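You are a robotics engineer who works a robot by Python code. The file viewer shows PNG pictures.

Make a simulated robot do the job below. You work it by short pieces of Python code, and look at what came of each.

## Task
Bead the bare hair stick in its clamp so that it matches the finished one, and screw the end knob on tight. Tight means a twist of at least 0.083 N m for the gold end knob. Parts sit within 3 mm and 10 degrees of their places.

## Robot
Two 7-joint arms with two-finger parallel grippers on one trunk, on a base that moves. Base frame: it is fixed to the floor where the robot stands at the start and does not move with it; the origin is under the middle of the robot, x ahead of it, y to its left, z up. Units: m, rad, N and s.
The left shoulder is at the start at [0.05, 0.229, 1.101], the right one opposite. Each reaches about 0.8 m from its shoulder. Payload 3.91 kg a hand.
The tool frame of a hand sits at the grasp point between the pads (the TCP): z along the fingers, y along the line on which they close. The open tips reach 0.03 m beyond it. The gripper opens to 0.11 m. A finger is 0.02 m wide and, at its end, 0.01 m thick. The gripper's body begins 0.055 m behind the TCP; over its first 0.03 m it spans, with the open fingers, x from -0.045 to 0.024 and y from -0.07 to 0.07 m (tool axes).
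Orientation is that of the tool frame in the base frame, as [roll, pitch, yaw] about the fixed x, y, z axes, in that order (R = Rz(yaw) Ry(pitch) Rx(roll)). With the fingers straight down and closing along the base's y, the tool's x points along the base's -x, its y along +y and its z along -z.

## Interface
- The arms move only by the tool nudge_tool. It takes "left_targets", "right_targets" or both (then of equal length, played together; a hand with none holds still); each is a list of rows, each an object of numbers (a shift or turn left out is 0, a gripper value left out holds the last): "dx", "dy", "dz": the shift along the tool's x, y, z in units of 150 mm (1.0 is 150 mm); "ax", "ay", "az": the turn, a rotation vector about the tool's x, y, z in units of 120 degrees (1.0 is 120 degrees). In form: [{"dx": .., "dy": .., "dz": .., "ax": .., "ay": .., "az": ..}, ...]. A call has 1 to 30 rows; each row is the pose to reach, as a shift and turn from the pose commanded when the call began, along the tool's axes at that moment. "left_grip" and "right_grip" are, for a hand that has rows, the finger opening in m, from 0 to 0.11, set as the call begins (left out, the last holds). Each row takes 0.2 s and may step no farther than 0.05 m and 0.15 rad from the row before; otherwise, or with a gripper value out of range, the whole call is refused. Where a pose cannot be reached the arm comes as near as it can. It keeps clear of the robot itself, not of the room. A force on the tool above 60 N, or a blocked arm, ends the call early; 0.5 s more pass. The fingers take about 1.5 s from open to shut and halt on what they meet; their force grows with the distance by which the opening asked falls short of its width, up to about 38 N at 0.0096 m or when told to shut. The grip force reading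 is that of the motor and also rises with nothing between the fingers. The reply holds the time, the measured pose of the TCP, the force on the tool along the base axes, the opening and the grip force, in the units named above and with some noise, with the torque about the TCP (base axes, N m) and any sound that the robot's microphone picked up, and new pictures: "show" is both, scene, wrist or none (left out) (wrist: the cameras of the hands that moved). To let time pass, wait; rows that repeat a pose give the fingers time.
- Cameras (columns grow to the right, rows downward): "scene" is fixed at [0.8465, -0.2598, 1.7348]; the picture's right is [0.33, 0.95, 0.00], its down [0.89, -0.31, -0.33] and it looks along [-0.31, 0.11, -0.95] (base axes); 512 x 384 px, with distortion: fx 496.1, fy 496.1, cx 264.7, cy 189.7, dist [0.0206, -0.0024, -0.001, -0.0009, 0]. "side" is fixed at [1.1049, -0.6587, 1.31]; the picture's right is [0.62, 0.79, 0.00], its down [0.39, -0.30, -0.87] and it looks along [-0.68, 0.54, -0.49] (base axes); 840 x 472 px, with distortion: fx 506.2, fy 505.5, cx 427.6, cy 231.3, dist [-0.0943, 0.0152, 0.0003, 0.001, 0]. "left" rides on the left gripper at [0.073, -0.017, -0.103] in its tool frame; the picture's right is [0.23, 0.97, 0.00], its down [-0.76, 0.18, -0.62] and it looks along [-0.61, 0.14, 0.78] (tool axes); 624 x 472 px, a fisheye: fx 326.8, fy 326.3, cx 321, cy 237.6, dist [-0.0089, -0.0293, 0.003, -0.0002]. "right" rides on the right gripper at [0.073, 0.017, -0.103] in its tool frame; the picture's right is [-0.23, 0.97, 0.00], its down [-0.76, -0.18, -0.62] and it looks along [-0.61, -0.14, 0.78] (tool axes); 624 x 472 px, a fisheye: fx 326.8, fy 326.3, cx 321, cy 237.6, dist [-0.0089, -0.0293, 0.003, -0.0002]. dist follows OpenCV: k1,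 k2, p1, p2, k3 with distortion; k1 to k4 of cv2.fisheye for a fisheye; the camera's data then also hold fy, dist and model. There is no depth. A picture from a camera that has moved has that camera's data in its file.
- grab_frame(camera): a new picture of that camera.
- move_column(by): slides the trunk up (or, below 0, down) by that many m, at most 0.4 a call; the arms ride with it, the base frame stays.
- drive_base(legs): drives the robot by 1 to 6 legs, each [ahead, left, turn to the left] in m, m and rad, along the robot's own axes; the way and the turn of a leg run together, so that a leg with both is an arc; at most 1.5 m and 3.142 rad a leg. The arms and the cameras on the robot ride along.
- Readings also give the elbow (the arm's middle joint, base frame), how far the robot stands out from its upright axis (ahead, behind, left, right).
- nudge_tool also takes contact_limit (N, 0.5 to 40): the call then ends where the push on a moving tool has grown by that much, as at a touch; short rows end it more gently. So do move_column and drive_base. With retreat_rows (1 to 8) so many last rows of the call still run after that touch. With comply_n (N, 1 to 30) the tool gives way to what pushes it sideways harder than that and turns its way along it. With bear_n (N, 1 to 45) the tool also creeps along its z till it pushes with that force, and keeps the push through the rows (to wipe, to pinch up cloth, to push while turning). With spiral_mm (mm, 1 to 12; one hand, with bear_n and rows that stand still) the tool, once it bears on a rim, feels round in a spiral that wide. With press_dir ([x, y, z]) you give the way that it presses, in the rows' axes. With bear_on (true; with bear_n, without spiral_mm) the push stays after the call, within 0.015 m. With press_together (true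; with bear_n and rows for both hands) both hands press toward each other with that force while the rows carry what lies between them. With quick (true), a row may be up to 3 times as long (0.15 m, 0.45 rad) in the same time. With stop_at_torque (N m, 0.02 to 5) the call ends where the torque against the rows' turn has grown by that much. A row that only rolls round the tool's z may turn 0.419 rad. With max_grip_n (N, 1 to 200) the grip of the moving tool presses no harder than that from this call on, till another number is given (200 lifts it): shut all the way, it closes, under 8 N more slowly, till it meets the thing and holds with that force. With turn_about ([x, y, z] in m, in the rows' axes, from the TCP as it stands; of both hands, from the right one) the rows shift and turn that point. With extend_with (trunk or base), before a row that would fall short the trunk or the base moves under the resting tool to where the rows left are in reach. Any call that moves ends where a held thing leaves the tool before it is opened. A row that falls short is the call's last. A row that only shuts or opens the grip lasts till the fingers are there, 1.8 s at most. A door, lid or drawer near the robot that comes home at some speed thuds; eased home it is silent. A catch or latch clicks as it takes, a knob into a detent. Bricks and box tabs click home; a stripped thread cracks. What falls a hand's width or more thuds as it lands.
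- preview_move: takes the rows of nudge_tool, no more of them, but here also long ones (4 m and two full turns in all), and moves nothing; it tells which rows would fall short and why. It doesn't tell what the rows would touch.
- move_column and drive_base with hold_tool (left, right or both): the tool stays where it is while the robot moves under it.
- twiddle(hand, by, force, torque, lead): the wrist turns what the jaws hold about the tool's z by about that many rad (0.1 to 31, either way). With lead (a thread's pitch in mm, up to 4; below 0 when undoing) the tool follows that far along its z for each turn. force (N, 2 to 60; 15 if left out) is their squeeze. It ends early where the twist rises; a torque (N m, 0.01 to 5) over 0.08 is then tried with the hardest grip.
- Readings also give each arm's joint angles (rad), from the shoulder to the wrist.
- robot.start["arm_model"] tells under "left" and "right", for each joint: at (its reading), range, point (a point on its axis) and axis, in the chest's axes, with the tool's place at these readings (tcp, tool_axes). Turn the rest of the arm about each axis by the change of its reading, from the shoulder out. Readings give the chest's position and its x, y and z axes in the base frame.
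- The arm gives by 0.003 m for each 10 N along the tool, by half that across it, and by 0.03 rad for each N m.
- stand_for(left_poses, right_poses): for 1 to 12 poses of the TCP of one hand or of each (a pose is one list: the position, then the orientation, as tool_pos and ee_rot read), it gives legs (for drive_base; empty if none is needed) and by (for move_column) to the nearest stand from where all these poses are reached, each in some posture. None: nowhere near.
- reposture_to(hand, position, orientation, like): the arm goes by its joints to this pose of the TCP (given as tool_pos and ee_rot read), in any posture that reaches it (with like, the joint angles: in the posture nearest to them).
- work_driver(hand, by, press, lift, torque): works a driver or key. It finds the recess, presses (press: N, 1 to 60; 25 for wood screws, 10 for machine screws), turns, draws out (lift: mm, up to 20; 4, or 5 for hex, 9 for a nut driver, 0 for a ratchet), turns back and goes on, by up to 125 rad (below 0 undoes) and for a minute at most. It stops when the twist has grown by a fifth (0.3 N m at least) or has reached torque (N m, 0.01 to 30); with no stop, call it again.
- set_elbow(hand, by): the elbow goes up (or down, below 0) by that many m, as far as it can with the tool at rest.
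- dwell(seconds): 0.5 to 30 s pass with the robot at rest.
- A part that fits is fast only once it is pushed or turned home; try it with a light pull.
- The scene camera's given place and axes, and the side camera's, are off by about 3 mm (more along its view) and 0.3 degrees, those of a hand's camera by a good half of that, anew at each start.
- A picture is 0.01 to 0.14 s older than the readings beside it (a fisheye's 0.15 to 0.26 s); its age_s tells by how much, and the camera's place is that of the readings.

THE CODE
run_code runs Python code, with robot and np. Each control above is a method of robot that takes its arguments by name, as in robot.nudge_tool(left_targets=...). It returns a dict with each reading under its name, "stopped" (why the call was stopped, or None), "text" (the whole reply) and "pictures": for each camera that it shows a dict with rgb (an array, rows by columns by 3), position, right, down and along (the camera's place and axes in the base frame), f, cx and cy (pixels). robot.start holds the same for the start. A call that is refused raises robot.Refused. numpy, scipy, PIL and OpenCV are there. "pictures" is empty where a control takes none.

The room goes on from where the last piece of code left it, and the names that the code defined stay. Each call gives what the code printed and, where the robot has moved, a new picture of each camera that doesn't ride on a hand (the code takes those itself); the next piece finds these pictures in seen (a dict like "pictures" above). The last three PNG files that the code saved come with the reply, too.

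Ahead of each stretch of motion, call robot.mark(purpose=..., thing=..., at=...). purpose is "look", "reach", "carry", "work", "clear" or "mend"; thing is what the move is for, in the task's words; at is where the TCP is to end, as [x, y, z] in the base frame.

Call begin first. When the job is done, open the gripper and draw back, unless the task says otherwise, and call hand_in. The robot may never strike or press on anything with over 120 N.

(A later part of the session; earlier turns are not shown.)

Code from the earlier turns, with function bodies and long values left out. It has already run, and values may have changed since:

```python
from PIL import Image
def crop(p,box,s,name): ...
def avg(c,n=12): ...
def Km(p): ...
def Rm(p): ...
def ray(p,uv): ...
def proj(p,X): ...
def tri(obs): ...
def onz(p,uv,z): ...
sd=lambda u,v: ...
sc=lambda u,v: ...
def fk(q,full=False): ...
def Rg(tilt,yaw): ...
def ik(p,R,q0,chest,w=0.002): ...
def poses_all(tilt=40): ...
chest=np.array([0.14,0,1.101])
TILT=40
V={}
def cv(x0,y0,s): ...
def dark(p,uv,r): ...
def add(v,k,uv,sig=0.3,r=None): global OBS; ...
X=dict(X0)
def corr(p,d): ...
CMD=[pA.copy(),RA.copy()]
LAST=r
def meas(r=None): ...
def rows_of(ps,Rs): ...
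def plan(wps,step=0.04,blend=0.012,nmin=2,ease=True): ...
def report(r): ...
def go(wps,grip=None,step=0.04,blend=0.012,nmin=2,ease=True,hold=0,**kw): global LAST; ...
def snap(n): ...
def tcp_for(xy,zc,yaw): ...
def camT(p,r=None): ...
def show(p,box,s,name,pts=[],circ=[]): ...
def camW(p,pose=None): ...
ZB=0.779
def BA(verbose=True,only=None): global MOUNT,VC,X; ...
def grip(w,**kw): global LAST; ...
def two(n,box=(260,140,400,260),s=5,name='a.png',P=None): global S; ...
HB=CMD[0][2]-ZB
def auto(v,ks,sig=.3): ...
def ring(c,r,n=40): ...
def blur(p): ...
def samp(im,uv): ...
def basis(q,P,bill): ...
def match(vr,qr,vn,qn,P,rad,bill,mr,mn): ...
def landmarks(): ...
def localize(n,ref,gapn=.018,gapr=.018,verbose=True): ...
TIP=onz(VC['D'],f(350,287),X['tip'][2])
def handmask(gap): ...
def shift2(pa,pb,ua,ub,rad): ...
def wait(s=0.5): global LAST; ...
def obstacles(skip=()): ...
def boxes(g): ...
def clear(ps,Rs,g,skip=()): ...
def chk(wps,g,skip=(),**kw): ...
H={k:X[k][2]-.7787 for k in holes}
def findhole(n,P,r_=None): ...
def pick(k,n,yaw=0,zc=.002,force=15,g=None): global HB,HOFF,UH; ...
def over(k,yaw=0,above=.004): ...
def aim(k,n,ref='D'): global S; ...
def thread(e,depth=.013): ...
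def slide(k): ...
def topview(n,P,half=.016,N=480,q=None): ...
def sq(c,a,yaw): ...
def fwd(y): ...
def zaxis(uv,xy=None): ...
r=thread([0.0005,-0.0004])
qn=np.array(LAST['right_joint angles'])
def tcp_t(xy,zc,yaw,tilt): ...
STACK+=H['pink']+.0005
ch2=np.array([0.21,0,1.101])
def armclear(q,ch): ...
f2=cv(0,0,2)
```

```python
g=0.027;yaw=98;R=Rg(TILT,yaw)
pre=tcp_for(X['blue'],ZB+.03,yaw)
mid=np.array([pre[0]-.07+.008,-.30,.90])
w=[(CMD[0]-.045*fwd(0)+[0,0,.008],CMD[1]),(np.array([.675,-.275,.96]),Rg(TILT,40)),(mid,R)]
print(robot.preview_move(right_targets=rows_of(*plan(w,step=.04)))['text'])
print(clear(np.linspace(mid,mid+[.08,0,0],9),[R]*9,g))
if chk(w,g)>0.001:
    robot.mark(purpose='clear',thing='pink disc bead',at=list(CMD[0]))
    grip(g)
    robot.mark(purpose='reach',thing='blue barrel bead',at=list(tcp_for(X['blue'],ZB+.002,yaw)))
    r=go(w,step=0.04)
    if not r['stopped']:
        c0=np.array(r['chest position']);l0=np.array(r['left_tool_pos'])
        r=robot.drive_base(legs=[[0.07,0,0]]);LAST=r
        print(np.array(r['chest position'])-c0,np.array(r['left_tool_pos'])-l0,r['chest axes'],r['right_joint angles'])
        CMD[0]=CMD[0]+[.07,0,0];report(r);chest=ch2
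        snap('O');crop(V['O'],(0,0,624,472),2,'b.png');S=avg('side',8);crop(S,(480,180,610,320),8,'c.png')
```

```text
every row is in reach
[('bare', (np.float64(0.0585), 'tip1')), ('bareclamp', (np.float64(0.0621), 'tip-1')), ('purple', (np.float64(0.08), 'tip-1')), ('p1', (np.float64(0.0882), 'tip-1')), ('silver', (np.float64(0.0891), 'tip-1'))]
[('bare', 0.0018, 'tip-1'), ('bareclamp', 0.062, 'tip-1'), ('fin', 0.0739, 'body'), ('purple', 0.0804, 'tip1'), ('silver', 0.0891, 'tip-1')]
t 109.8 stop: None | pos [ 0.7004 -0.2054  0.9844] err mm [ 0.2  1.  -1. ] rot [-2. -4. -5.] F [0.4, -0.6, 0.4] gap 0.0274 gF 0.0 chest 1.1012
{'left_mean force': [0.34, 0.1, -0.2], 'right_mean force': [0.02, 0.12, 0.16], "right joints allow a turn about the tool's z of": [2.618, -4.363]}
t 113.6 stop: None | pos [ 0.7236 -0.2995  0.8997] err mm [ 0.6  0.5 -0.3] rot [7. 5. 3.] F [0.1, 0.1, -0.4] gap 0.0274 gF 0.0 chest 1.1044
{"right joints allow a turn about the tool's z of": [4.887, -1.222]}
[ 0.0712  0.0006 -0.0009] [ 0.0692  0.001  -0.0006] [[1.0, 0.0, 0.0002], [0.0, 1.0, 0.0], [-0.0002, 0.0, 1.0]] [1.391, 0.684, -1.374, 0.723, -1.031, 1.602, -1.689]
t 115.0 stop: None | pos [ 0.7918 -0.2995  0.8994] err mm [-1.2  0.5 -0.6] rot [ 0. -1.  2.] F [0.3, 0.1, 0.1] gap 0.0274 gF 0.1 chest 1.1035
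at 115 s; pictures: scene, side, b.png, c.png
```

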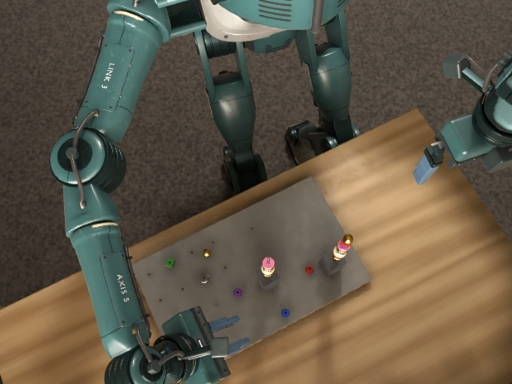

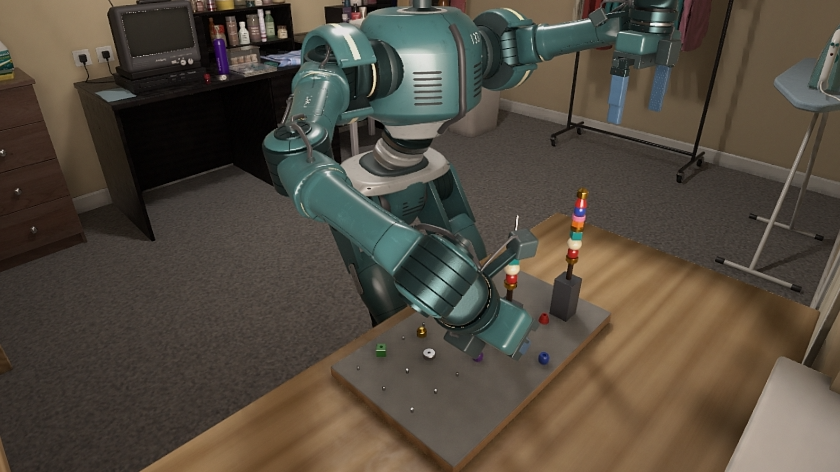

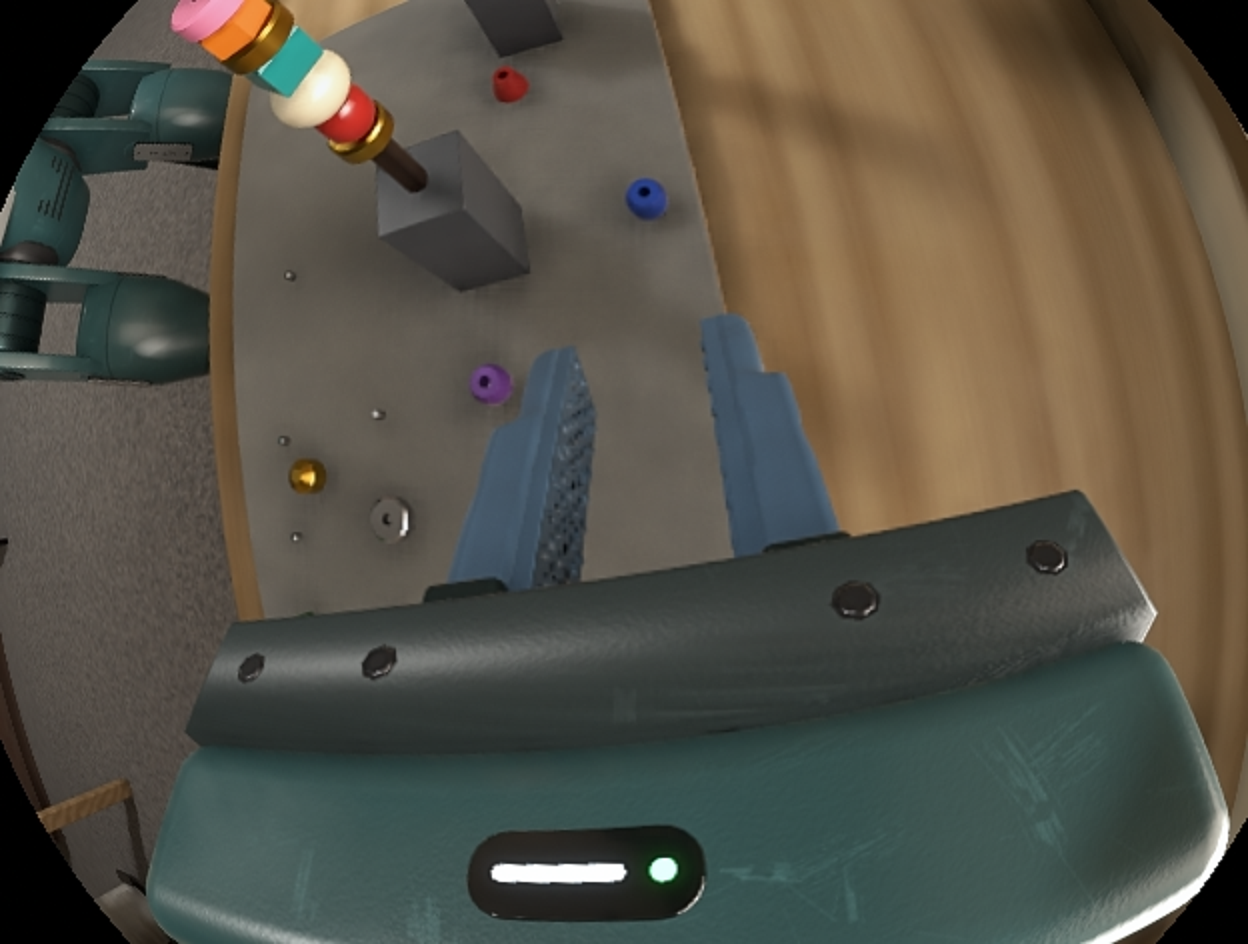

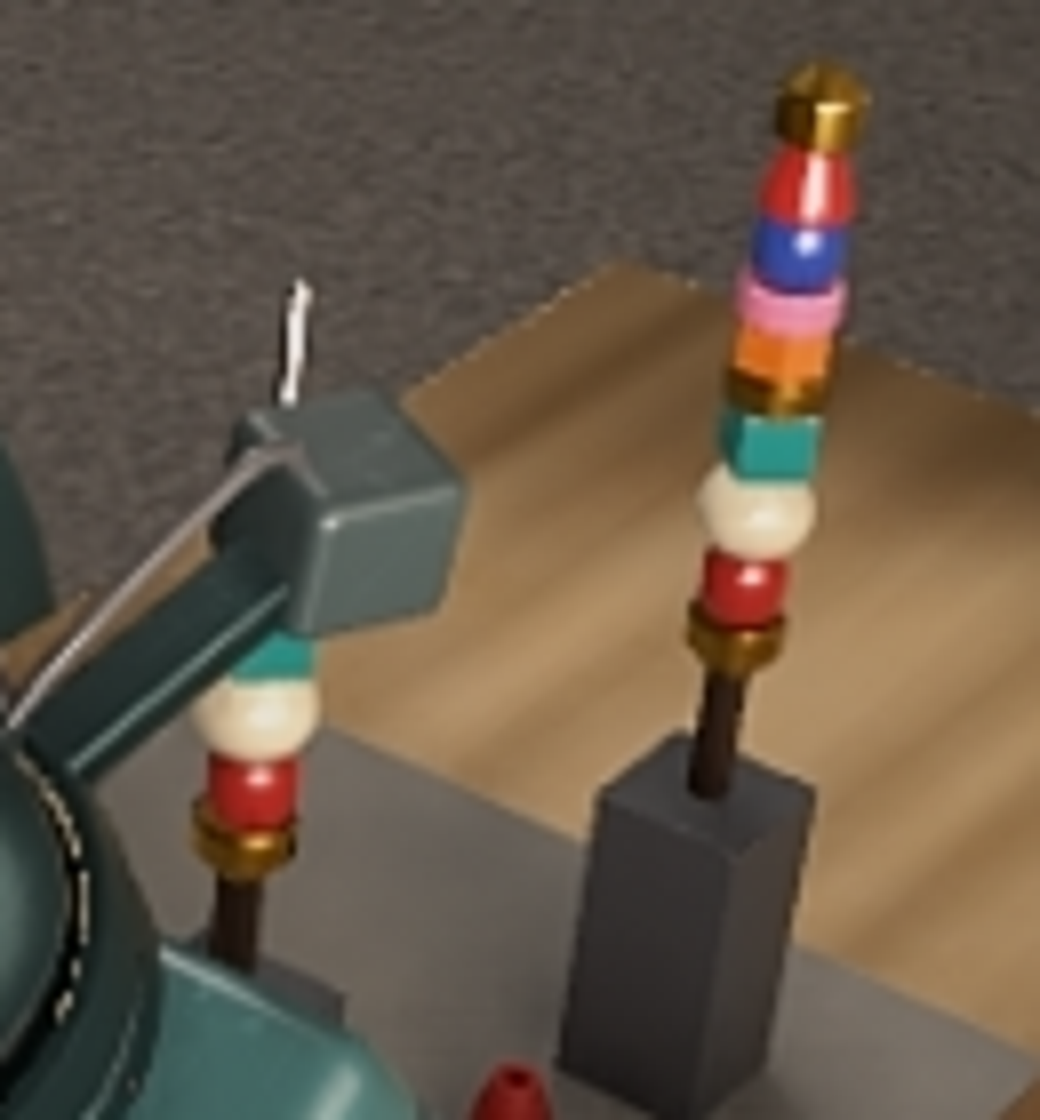

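```python
u,b=findhole('O',X['blue']);print(u,b,X['blue'])
pre=tcp_for(X['blue'],ZB+.028,yaw)
w=[(pre+[0.002,-.02,.012],R),(pre,R)]
if chk(w,g,skip=['blue'])>0.01:
    go(w,step=0.025,hold=1)
    snap('P');two('P');crop(V['P'],(0,0,624,472),2,'b.png');print(findhole('P',X['blue']),X['blue'])
```

```text
[321.6859  95.5063] [ 0.7806 -0.1931  0.7916] [ 0.7832 -0.1932  0.7916]
[('bare', 0.0167, 'body'), ('bareclamp', 0.0229, 'fin-1'), ('purple', 0.0588, 'body'), ('cone', 0.0681, 'tip-1'), ('p1', 0.0698, 'body')]
t 116.9 stop: None | pos [ 0.7854 -0.205   0.8357] err mm [ 0.4  0.6 -0.7] rot [-2. -3.  0.] F [-0.6, 0.0, 1.2] gap 0.0274 gF 0.1 chest 1.1052
{"right joints allow a turn about the tool's z of": [4.712, -1.396]}
side box 519 311
(array([326.3732, 204.4332]), array([ 0.7809, -0.1935,  0.7916])) [ 0.7832 -0.1932  0.7916]
at 117 s; pictures: scene, side, a.png, b.png
```

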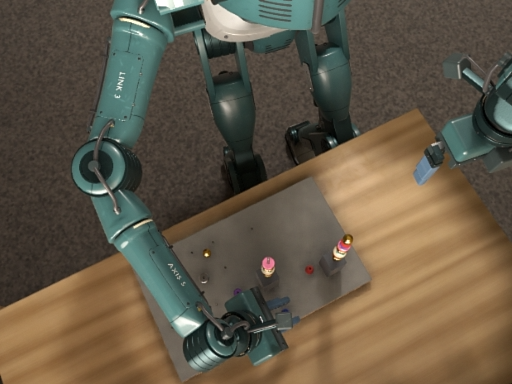

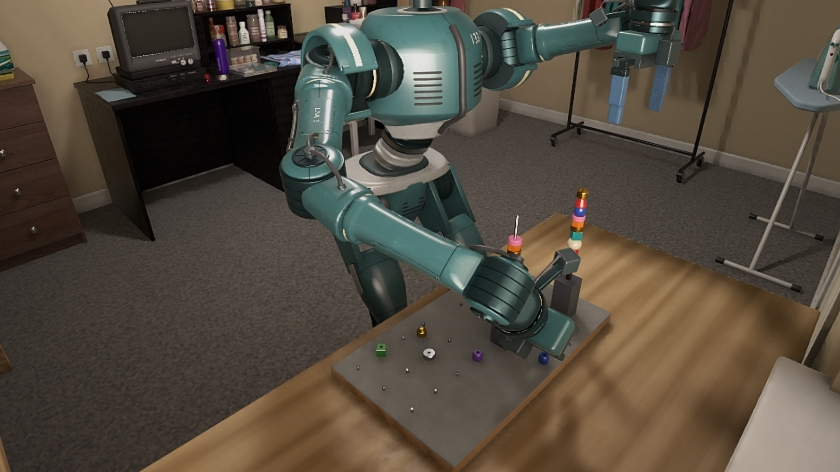

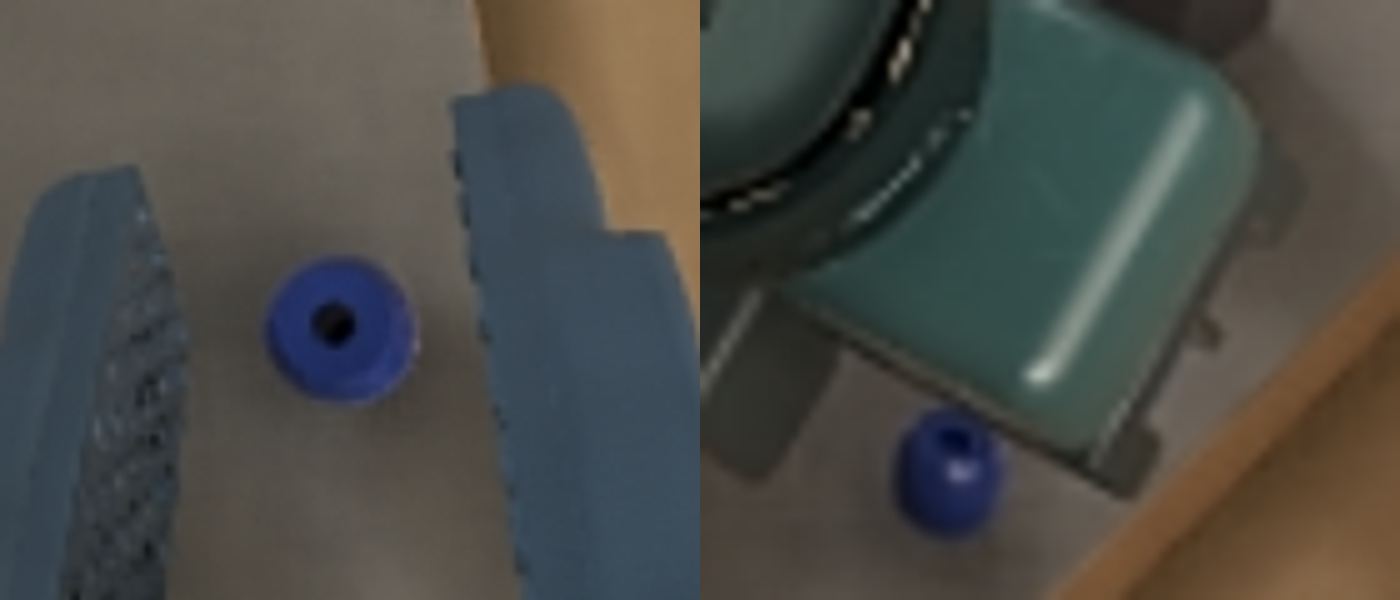

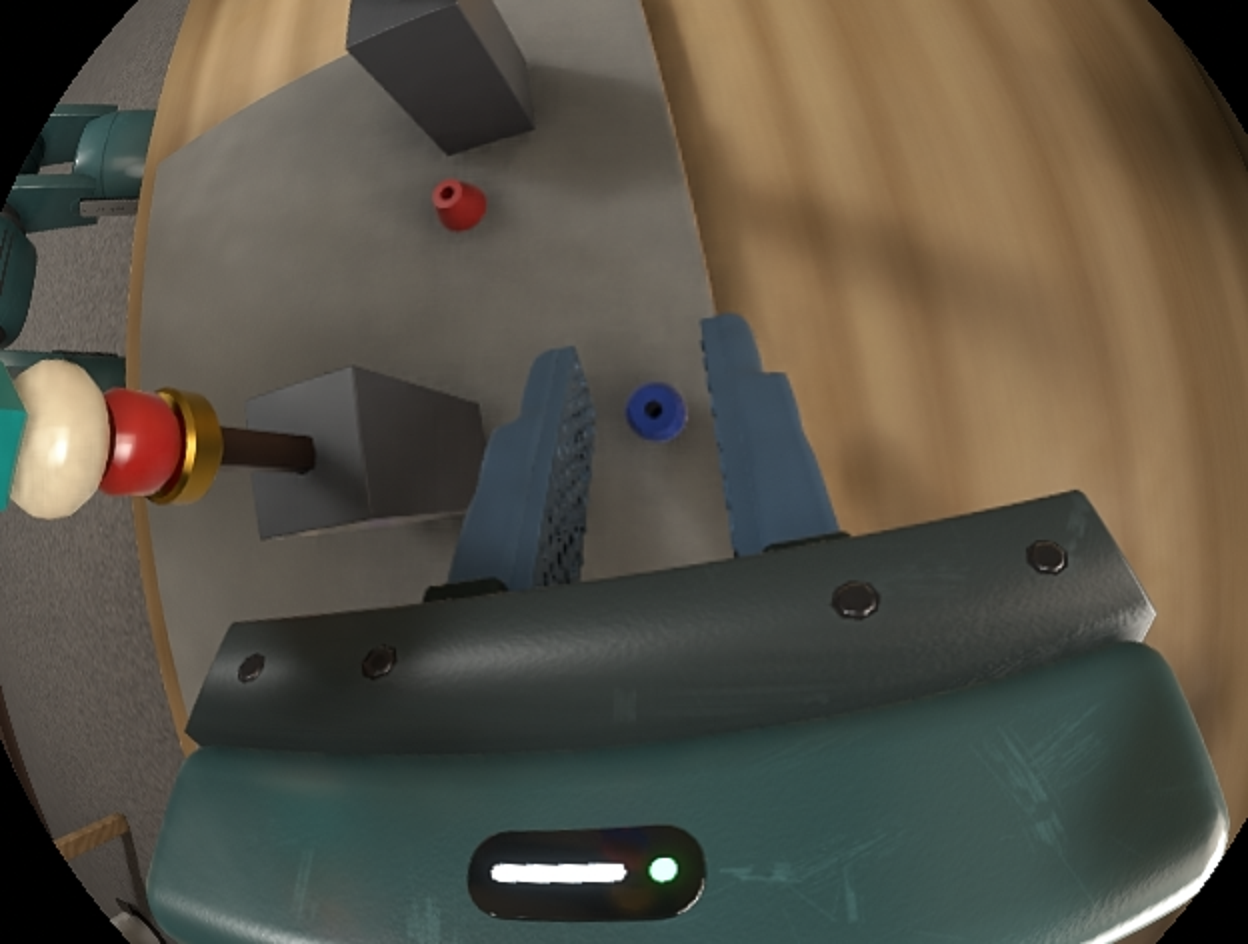

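```python
H['blue']=H['red']
r=pick('blue','P',yaw=98,zc=.0025)
if .011<r['right_finger_gap']<.018:
    p,R=over('blue',4);p+=[-.0005,0,0]
    w=[(CMD[0]+[0,0,.04],CMD[1]),(np.array([.765,-.245,.97]),Rg(TILT,85)),(p+[.018,-.022,.018],Rg(TILT,35)),(p+[0,0,.012],R),(p,R)]
    print(robot.preview_move(right_targets=rows_of(*plan(w,step=.035)))['text'])
    if chk(w,0.015,skip=['pinblue'])>0.005:
        robot.mark(purpose='carry',thing='blue barrel bead',at=[p[0],p[1],STACK+HB])
        go(w,step=.035,blend=.007,hold=2);e=aim('blue','blueo')
        show(V['blueg'],(295,165,355,225),12,'b.png',[UH])
```

```text
bead [ 0.7809 -0.1935  0.7916] [-1.1287  0.5849  0.    ]
t 118.4 stop: None | pos [ 0.7823 -0.2048  0.8108] err mm [-0.3  1.  -0.1] rot [ 2. -1. -0.] F [0.2, 0.1, 0.5] gap 0.0274 gF 0.1 chest 1.1052
{"right joints allow a turn about the tool's z of": [4.887, -1.396]}
t 119.3 stop: None | pos [ 0.7822 -0.2049  0.8107] err mm [-0.4  0.9 -0.2] rot [ 2. -1. -0.] F [0.6, 0.4, 0.6] gap 0.0154 gF 10.2 chest 1.1052
{'left_mean force': [-0.03, -0.16, -0.2], 'right_mean force': [0.59, 0.09, 0.2], "right joints allow a turn about the tool's z of": [4.887, -1.396]}
hole px [324.2871 198.8556] offset [-0.0017  0.0117 -0.0193]
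every row is in reach
[('bare', 0.0096, 'tip-1'), ('bareclamp', 0.0248, 'body'), ('purple', 0.0381, 'body'), ('p1', 0.0504, 'body'), ('cone', 0.0634, 'tip-1')]
t 124.0 stop: None | pos [ 0.6996 -0.2074  1.0339] err mm [-1.1 -0.7  1.4] rot [0. 2. 4.] F [0.0, 0.6, -0.6] gap 0.0155 gF 14.0 chest 1.1034
{'left_mean force': [-0.19, 0.02, 0.02], 'right_mean force': [0.17, 0.4, 0.09], "right joints allow a turn about the tool's z of": [1.92, -4.189]}
n 12 rms 0.53 cam vs cmd [-0.15  0.85  1.4 ] [ 2.5  0.7 -1.3]
hole px now [323.5748 199.1039] was [324.2871 198.8556] | needed by pictures mm [2.1152 0.2811]
at 124 s; pictures: scene, side, a.png, b.png
```

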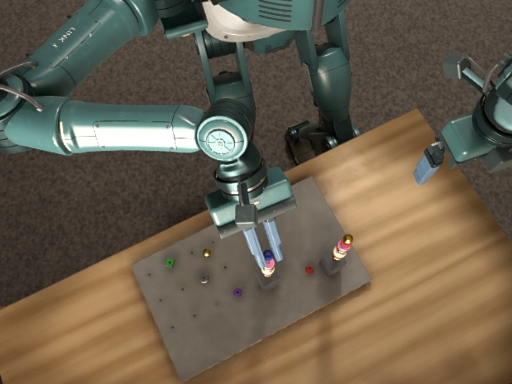

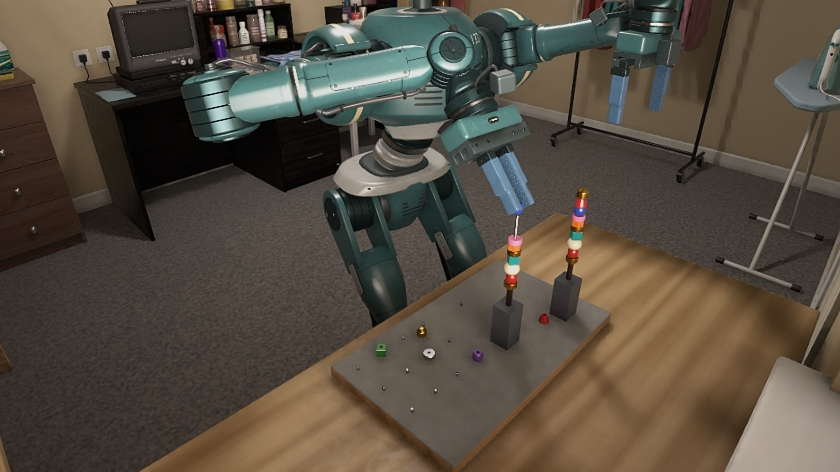

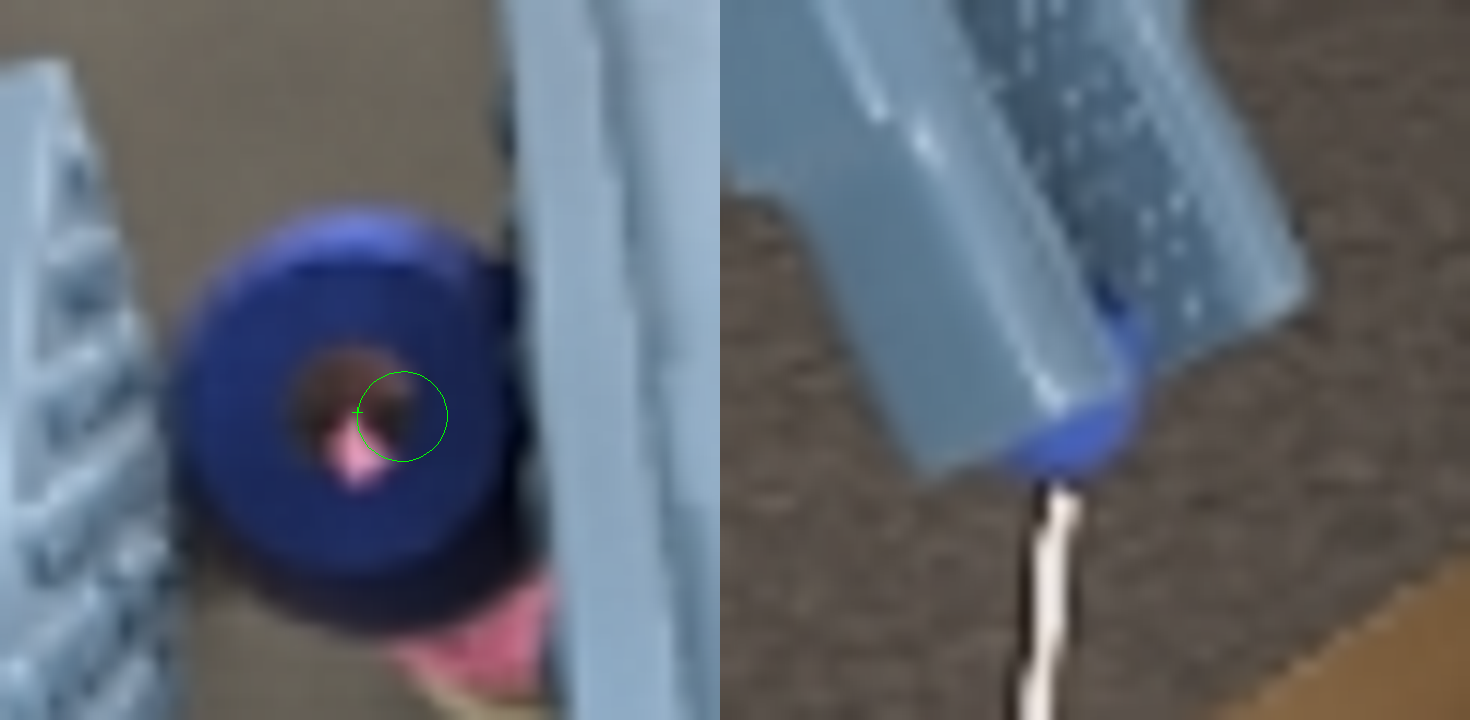

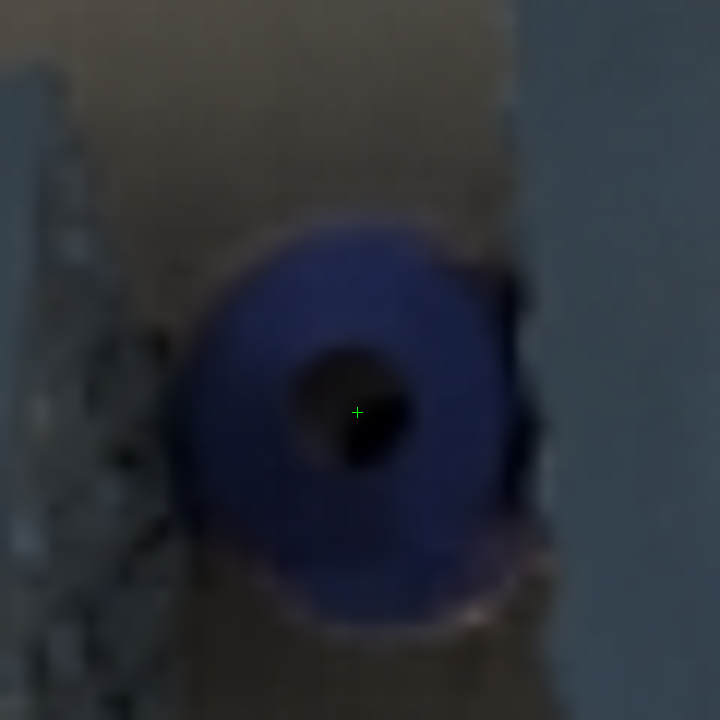

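```python
r=thread([0.0016,0.0001])
if not r['stopped']: slide('blue')
else: print(r['text']);wait();e=aim('blue','blueo3')
CT=camT(V['I'])
def onx(uv,x):
    o,d=ray(CT,uv);return o+d*(x-o[0])/d[0]
f5=cv(260,140,5)
for u in[(452,97),(560,95),(603,230),(660,232),(700,350)]: print(u,(onx(f5(*u),.01)-[0,.0271/2,0])*1e3,(onx(f5(*u),.007)-[0,.0271/2,0])*1e3)
def prof(n,q,P,half=.012,N=400):
    d=P-q['position'];d[2]=0;d/=np.linalg.norm(d);a=np.array([d[1],-d[0],0])
    c=proj(q,P+[0,0,.006]).round().astype(int)
    return show(V[n],(c[0]-22,c[1]-22,c[0]+22,c[1]+22),15,'b.png',[],[proj(q,ring(P,.008)),proj(q,ring(P+[0,0,.0128],.0047))])
Pc=np.r_[X['cone'][:2],.7785]
Image.fromarray(np.hstack([prof(n,VC[n],Pc) for n in('B','C')])).save('b.png')
```

```text
t 126.2 stop: None | pos [ 0.7023 -0.2069  1.019 ] err mm [-0.  -0.3 -0.5] rot [0. 2. 6.] F [0.2, -0.2, 0.5] gap 0.0155 gF 14.1 chest 1.1034
{"right joints allow a turn about the tool's z of": [1.92, -4.189]}
t 127.6 stop: None | pos [ 0.7024 -0.2073  0.9947] err mm [ 0.1 -0.7  1. ] rot [ 1. -1.  4.] F [-0.2, 0.1, 2.4] gap 0.0155 gF 14.4 chest 1.1034
{"right joints allow a turn about the tool's z of": [1.92, -4.363]}
side box 489 204
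(452, 97) [10.      1.2422 30.2725] [ 7.      1.1843 36.651 ]
(560, 95) [10.     10.6173 26.5763] [ 7.     11.0065 32.7785]
(603, 230) [10.     10.6507  2.347 ] [ 7.     11.0415  7.3936]
(660, 232) [10.    14.719  0.606] [ 7.     15.3039  5.5696]
(700, 350) [ 10.      14.5821 -15.1474] [  7.      15.1604 -10.9352]
at 128 s; pictures: scene, side, a.png, b.png
```

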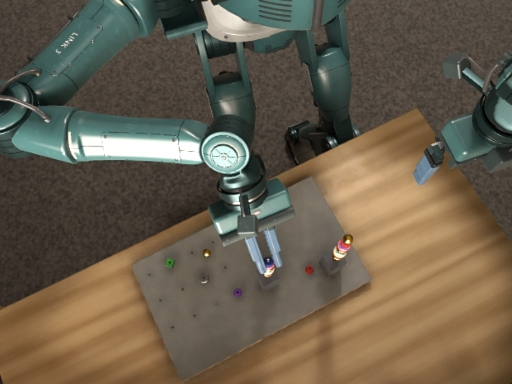

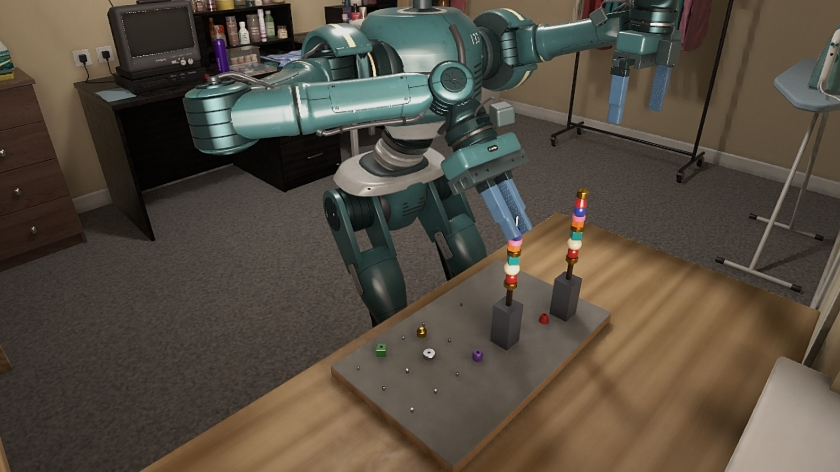

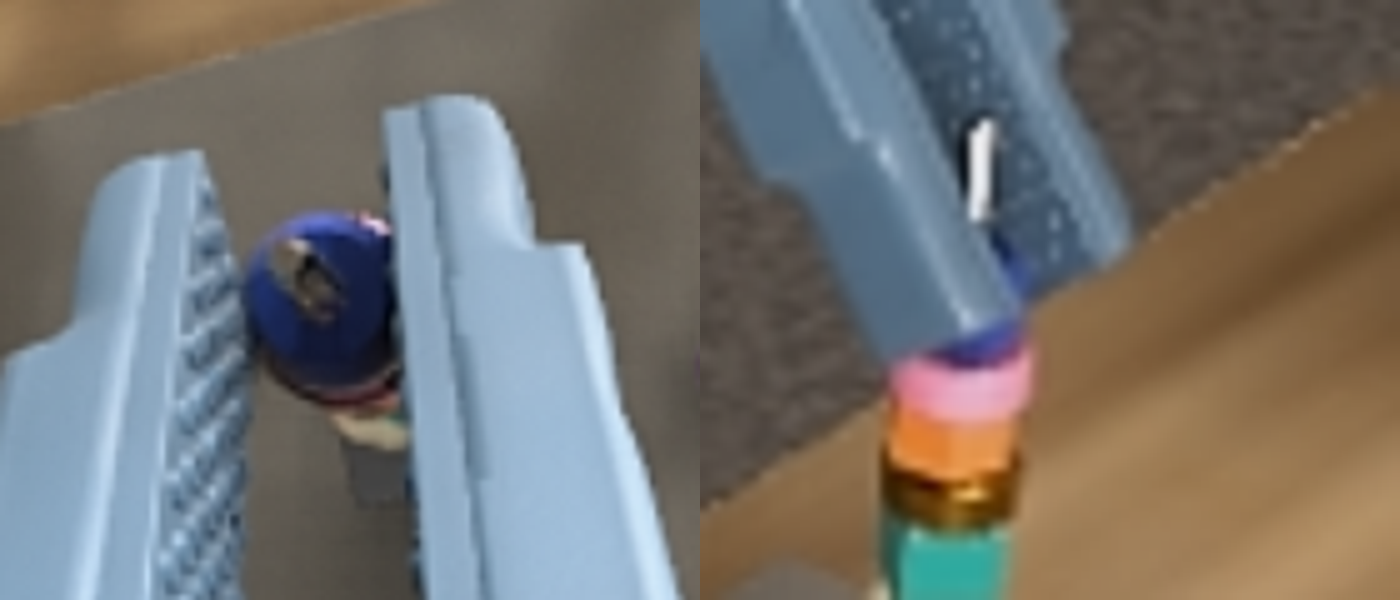

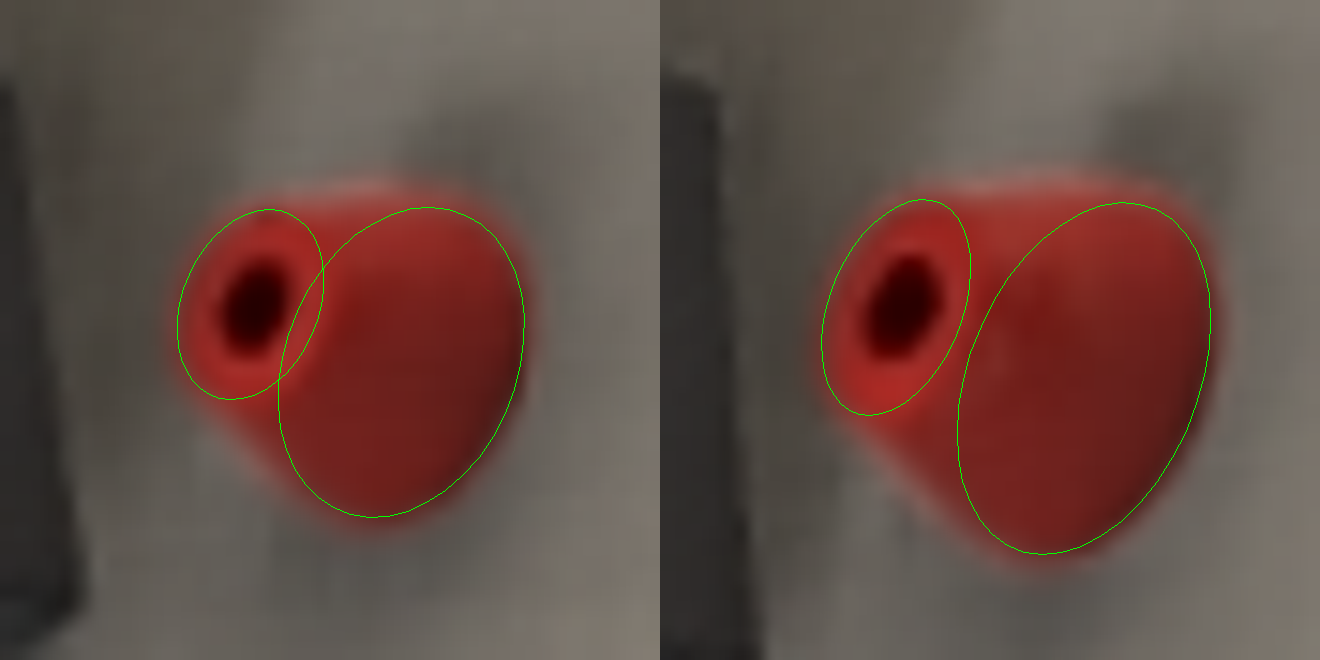

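```python
STACK+=H['blue']+.001
def boxes(g):
    B={'body':([-.045,-.07,-.085],[.024,.07,-.055]),'teal':([-.045,-.07,-.115],[.036,.07,-.075]),'wrist':([-.048,-.048,-.24],[.048,.048,-.11]),'cam':([.03,-.005,-.15],[.105,.04,-.09])}
    for s in(1,-1):
        a,b=sorted([s*g/2,s*(g/2+.0105)]);B['tip%d'%s]=([-.01,a,0],[.01,b,.03])
        a,b=sorted([s*g/2,s*(g/2+.0155)]);B['fin%d'%s]=([-.0105,a,-.055],[.0105,b,.001])
    return B
TILT=44;FW=.0151;DN=.0285
g=0.021;yaw=7.5;R=Rg(TILT,yaw)
OFF=np.array([-0.0004,-0.001,0])
fin=tcp_for(X['cone']+OFF,ZB+.002,yaw)
pre=fin-.028*fwd(yaw)+[0,0,.018]
w=[(CMD[0]-.05*fwd(4)+[0,0,.008],CMD[1]),(pre+[-.015,-.005,.06],R),(pre,R)]
print(robot.preview_move(right_targets=rows_of(*plan(w+[(fin,R)],step=.03)))['text'])
print(clear([fin-OFF],[R],g,skip=['cone']))
ps,Rs=plan(w,step=.001);print([clear([p_],[R_],g)[0] for p_,R_ in zip(ps[:10],Rs[:10])])
```

```text
every row is in reach
[('finclamp', (np.float64(0.0021), 'tip-1')), ('bare', (np.float64(0.0118), 'body')), ('bareclamp', (np.float64(0.0124), 'body')), ('fin', (np.float64(0.0264), 'cam')), ('pincream', (np.float64(0.0342), 'body'))]
[('bare', (np.float64(0.0), 'tip-1')), ('bare', (np.float64(0.0005), 'tip1')), ('bare', (np.float64(0.0027), 'tip-1')), ('bare', (np.float64(0.0093), 'tip-1')), ('bare', (np.float64(0.0154), 'tip1')), ('bare', (np.float64(0.0207), 'tip1')), ('bare', (np.float64(0.0233), 'tip1')), ('bare', (np.float64(0.0224), 'tip1')), ('bare', (np.float64(0.0211), 'tip1')), ('bare', (np.float64(0.0201), 'tip1'))]
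at 128 s; pictures: scene, side
```

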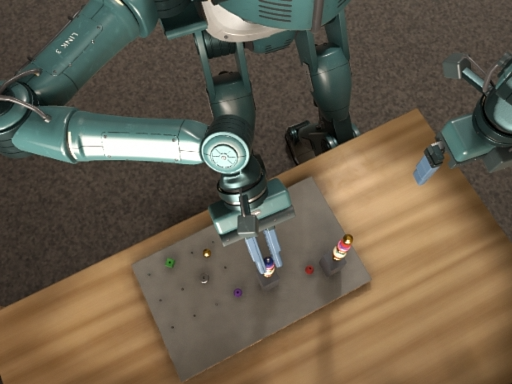

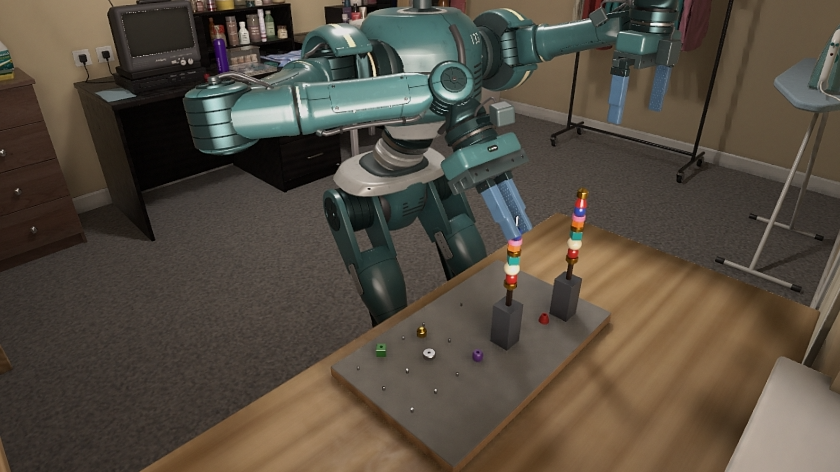

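```python
chk(w,g,skip=['cone','bare'])
robot.mark(purpose='clear',thing='blue barrel bead',at=list(CMD[0]))
grip(g)
robot.mark(purpose='reach',thing='red cone bead',at=list(fin))
go(w,step=0.03,hold=2)
snap('Q');two('Q',(250,100,390,240));crop(V['Q'],(0,0,624,472),2,'b.png');crop(S,(480,180,610,320),8,'c.png');print(findhole('Q',X['cone']+OFF),X['cone']+OFF,LAST['right_joint angles'])
```

```text
[('finclamp', 0.0118, 'tip-1'), ('fin', 0.0305, 'tip-1'), ('bareclamp', 0.0394, 'fin1'), ('p7', 0.0524, 'body'), ('pingoldA', 0.0558, 'fin-1')]
t 128.2 stop: None | pos [ 0.7012 -0.2067  0.9934] err mm [-1.1 -0.1 -0.3] rot [ 1. -1.  4.] F [0.3, 0.3, -0.1] gap 0.0212 gF 0.1 chest 1.1033
{'left_mean force': [0.22, -0.46, -0.18], 'right_mean force': [-0.15, -0.3, 0.48], "right joints allow a turn about the tool's z of": [1.92, -4.363]}
t 131.1 stop: None | pos [ 0.6781 -0.1265  0.8253] err mm [-0.1  0.9 -2.2] rot [1. 2. 1.] F [-0.5, 0.4, -0.2] gap 0.0212 gF 0.1 chest 1.1059
{'left_mean force': [-0.27, 0.2, 0.13], 'right_mean force': [0.23, -0.38, -0.42], "right joints allow a turn about the tool's z of": [1.92, -5.236]}
side box 503 266
(array([321.6097, 150.3076]), array([ 0.7214, -0.1226,  0.791 ])) [ 0.7209 -0.1218  0.791 ] [1.306, 0.764, -1.787, 2.128, -2.745, 1.216, 1.538]
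at 131 s; pictures: scene, side, a.png, b.png, c.png
```

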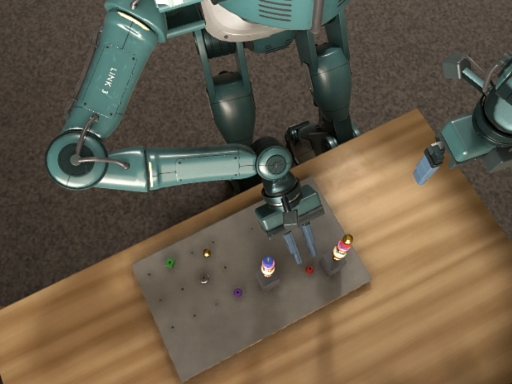

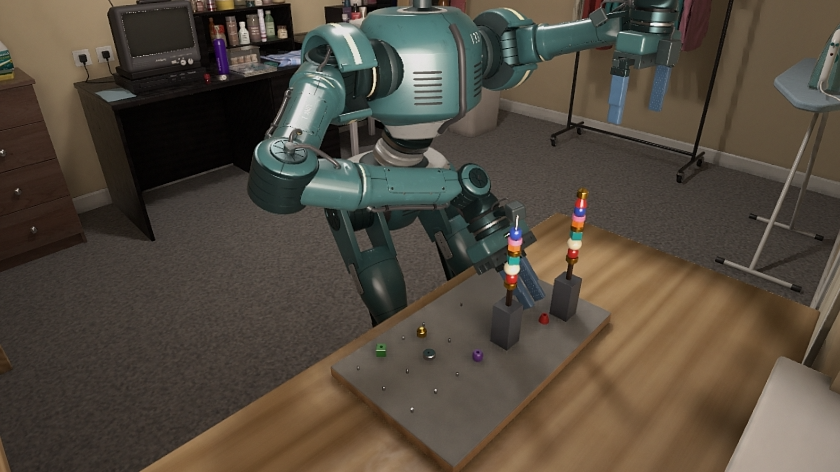

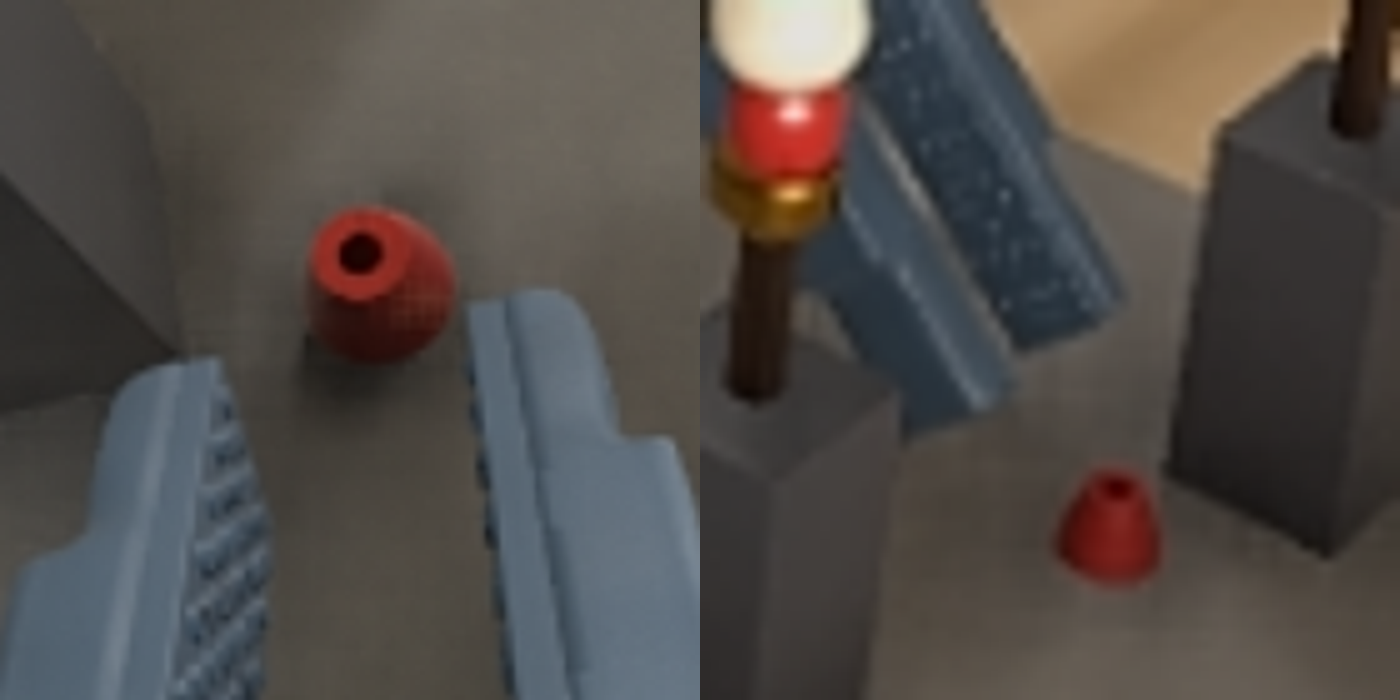

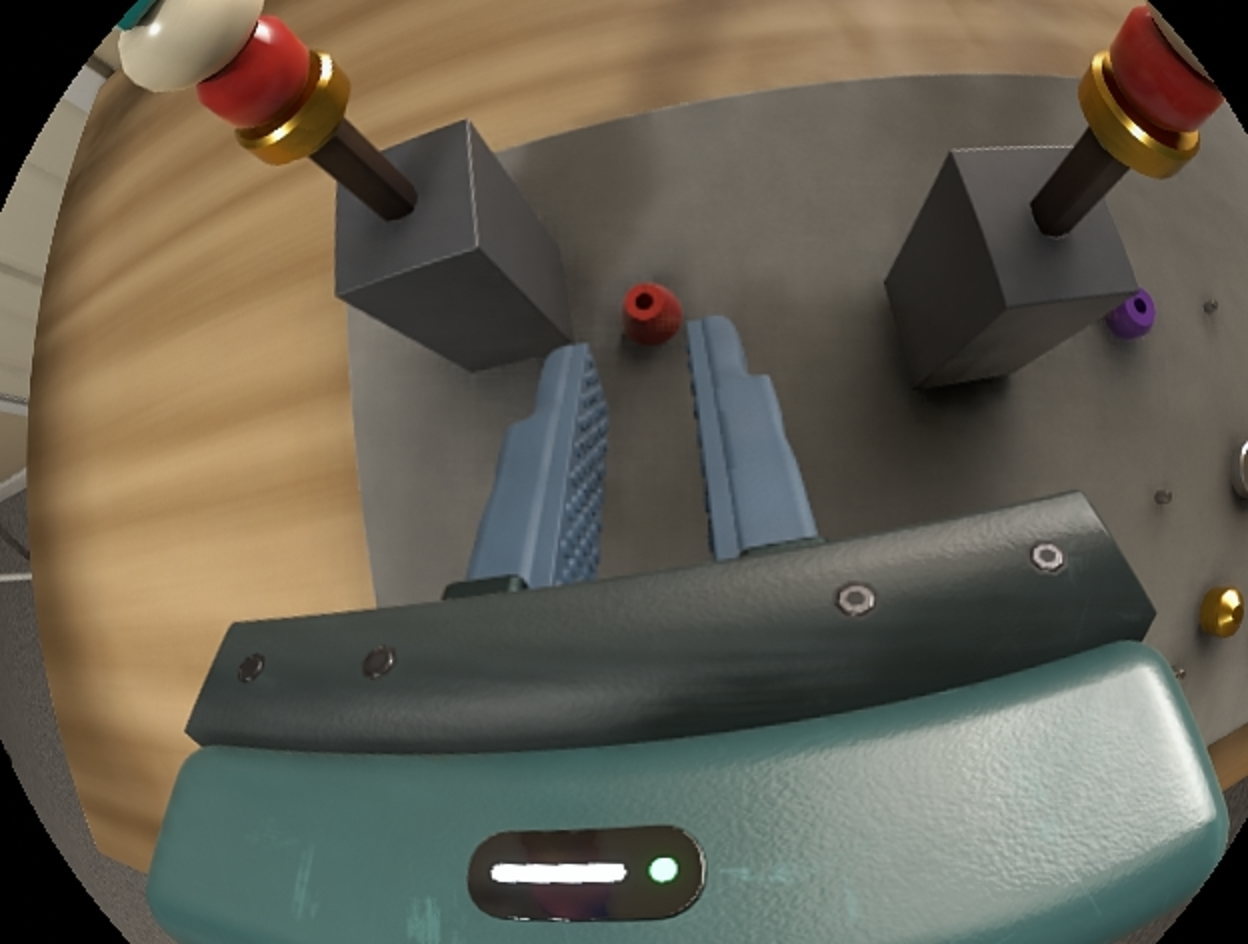

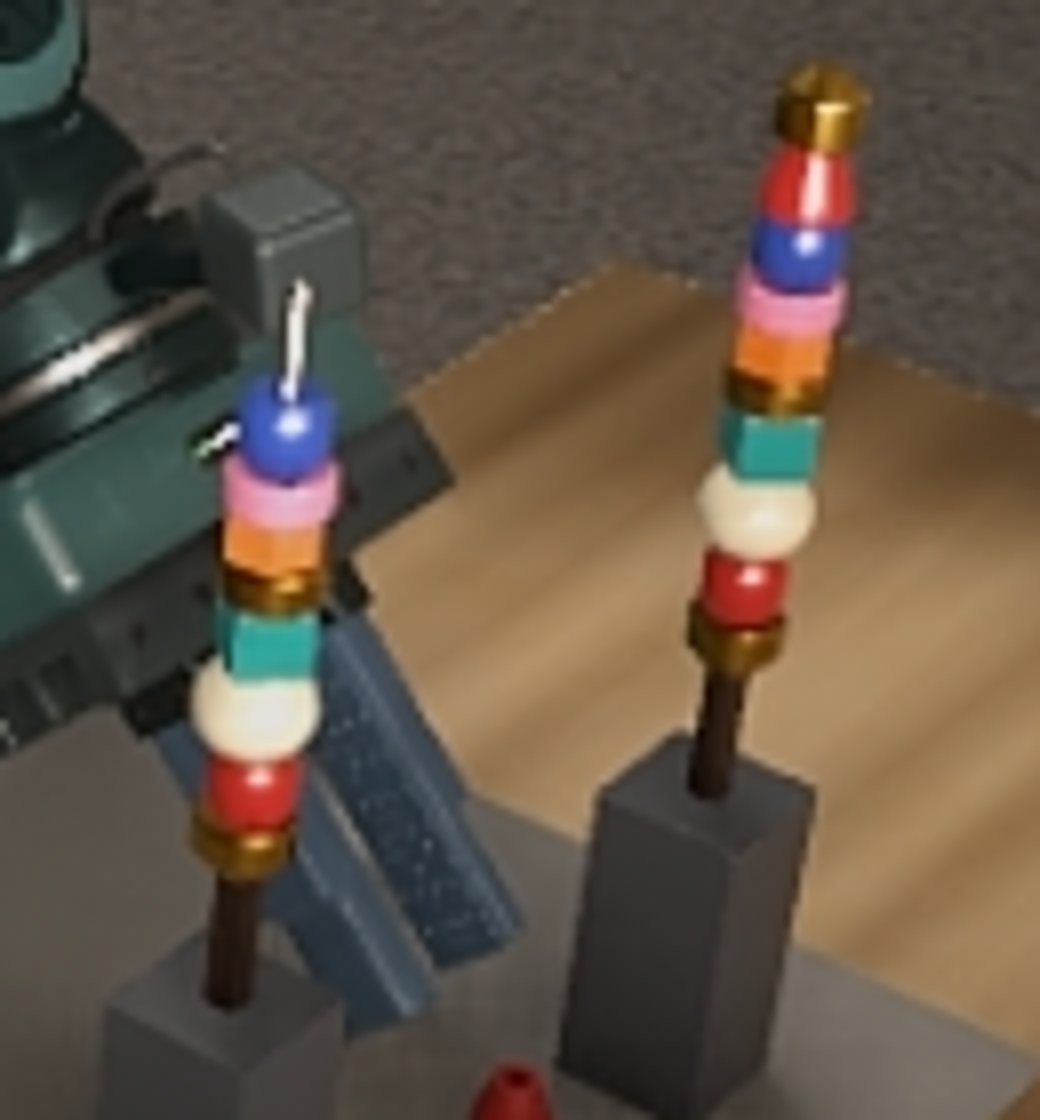

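```python
u,b=findhole('Q',X['cone']+OFF);q=camW(V['Q']);fq=cv(250,100,5)
lat=np.array([-np.sin(np.radians(yaw)),np.cos(np.radians(yaw)),0])
for uv,z in((fq(184,362),.7787),(fq(148,120),.7787),(f2(479,247),.847)):
    d=onz(q,uv,z)-b;print('clamp corner fwd,lat',d@fwd(yaw),d@lat)
print('cam z vs cmd',corr(V['Q'],MOUNT)['position']-q['position'],'stack',STACK,zaxis(cv(480,180,8)(291,395)))
fin=tcp_for(b,ZB+.0022,yaw)-.0003*lat
r=go([(fin,R)],step=.01,contact_limit=3,hold=1)
snap('R');two('R');u,b2=findhole('R',b);print(u,(b2-CMD[0])@fwd(yaw),(b2-CMD[0])@lat)
```

```text
clamp corner fwd,lat -0.003623890287886419 0.02313416608419334
clamp corner fwd,lat 0.027958853801152136 0.02335335156821623
clamp corner fwd,lat -0.003072618296779878 0.023645436529766414
cam z vs cmd [ 0.      0.0009 -0.0017] stack 0.9747008623246806 0.9753999999999862
t 133.2 stop: None | pos [ 0.7059 -0.1266  0.81  ] err mm [-0.6 -1.7  0.3] rot [1. 2. 2.] F [0.2, 0.6, 1.6] gap 0.0212 gF 0.0 chest 1.106
{"right joints allow a turn about the tool's z of": [1.92, -5.236]}
side box 516 288
[323.2649 195.435 ] 0.014863184843438156 0.0003113675272523911
at 133 s; pictures: scene, side, a.png
```

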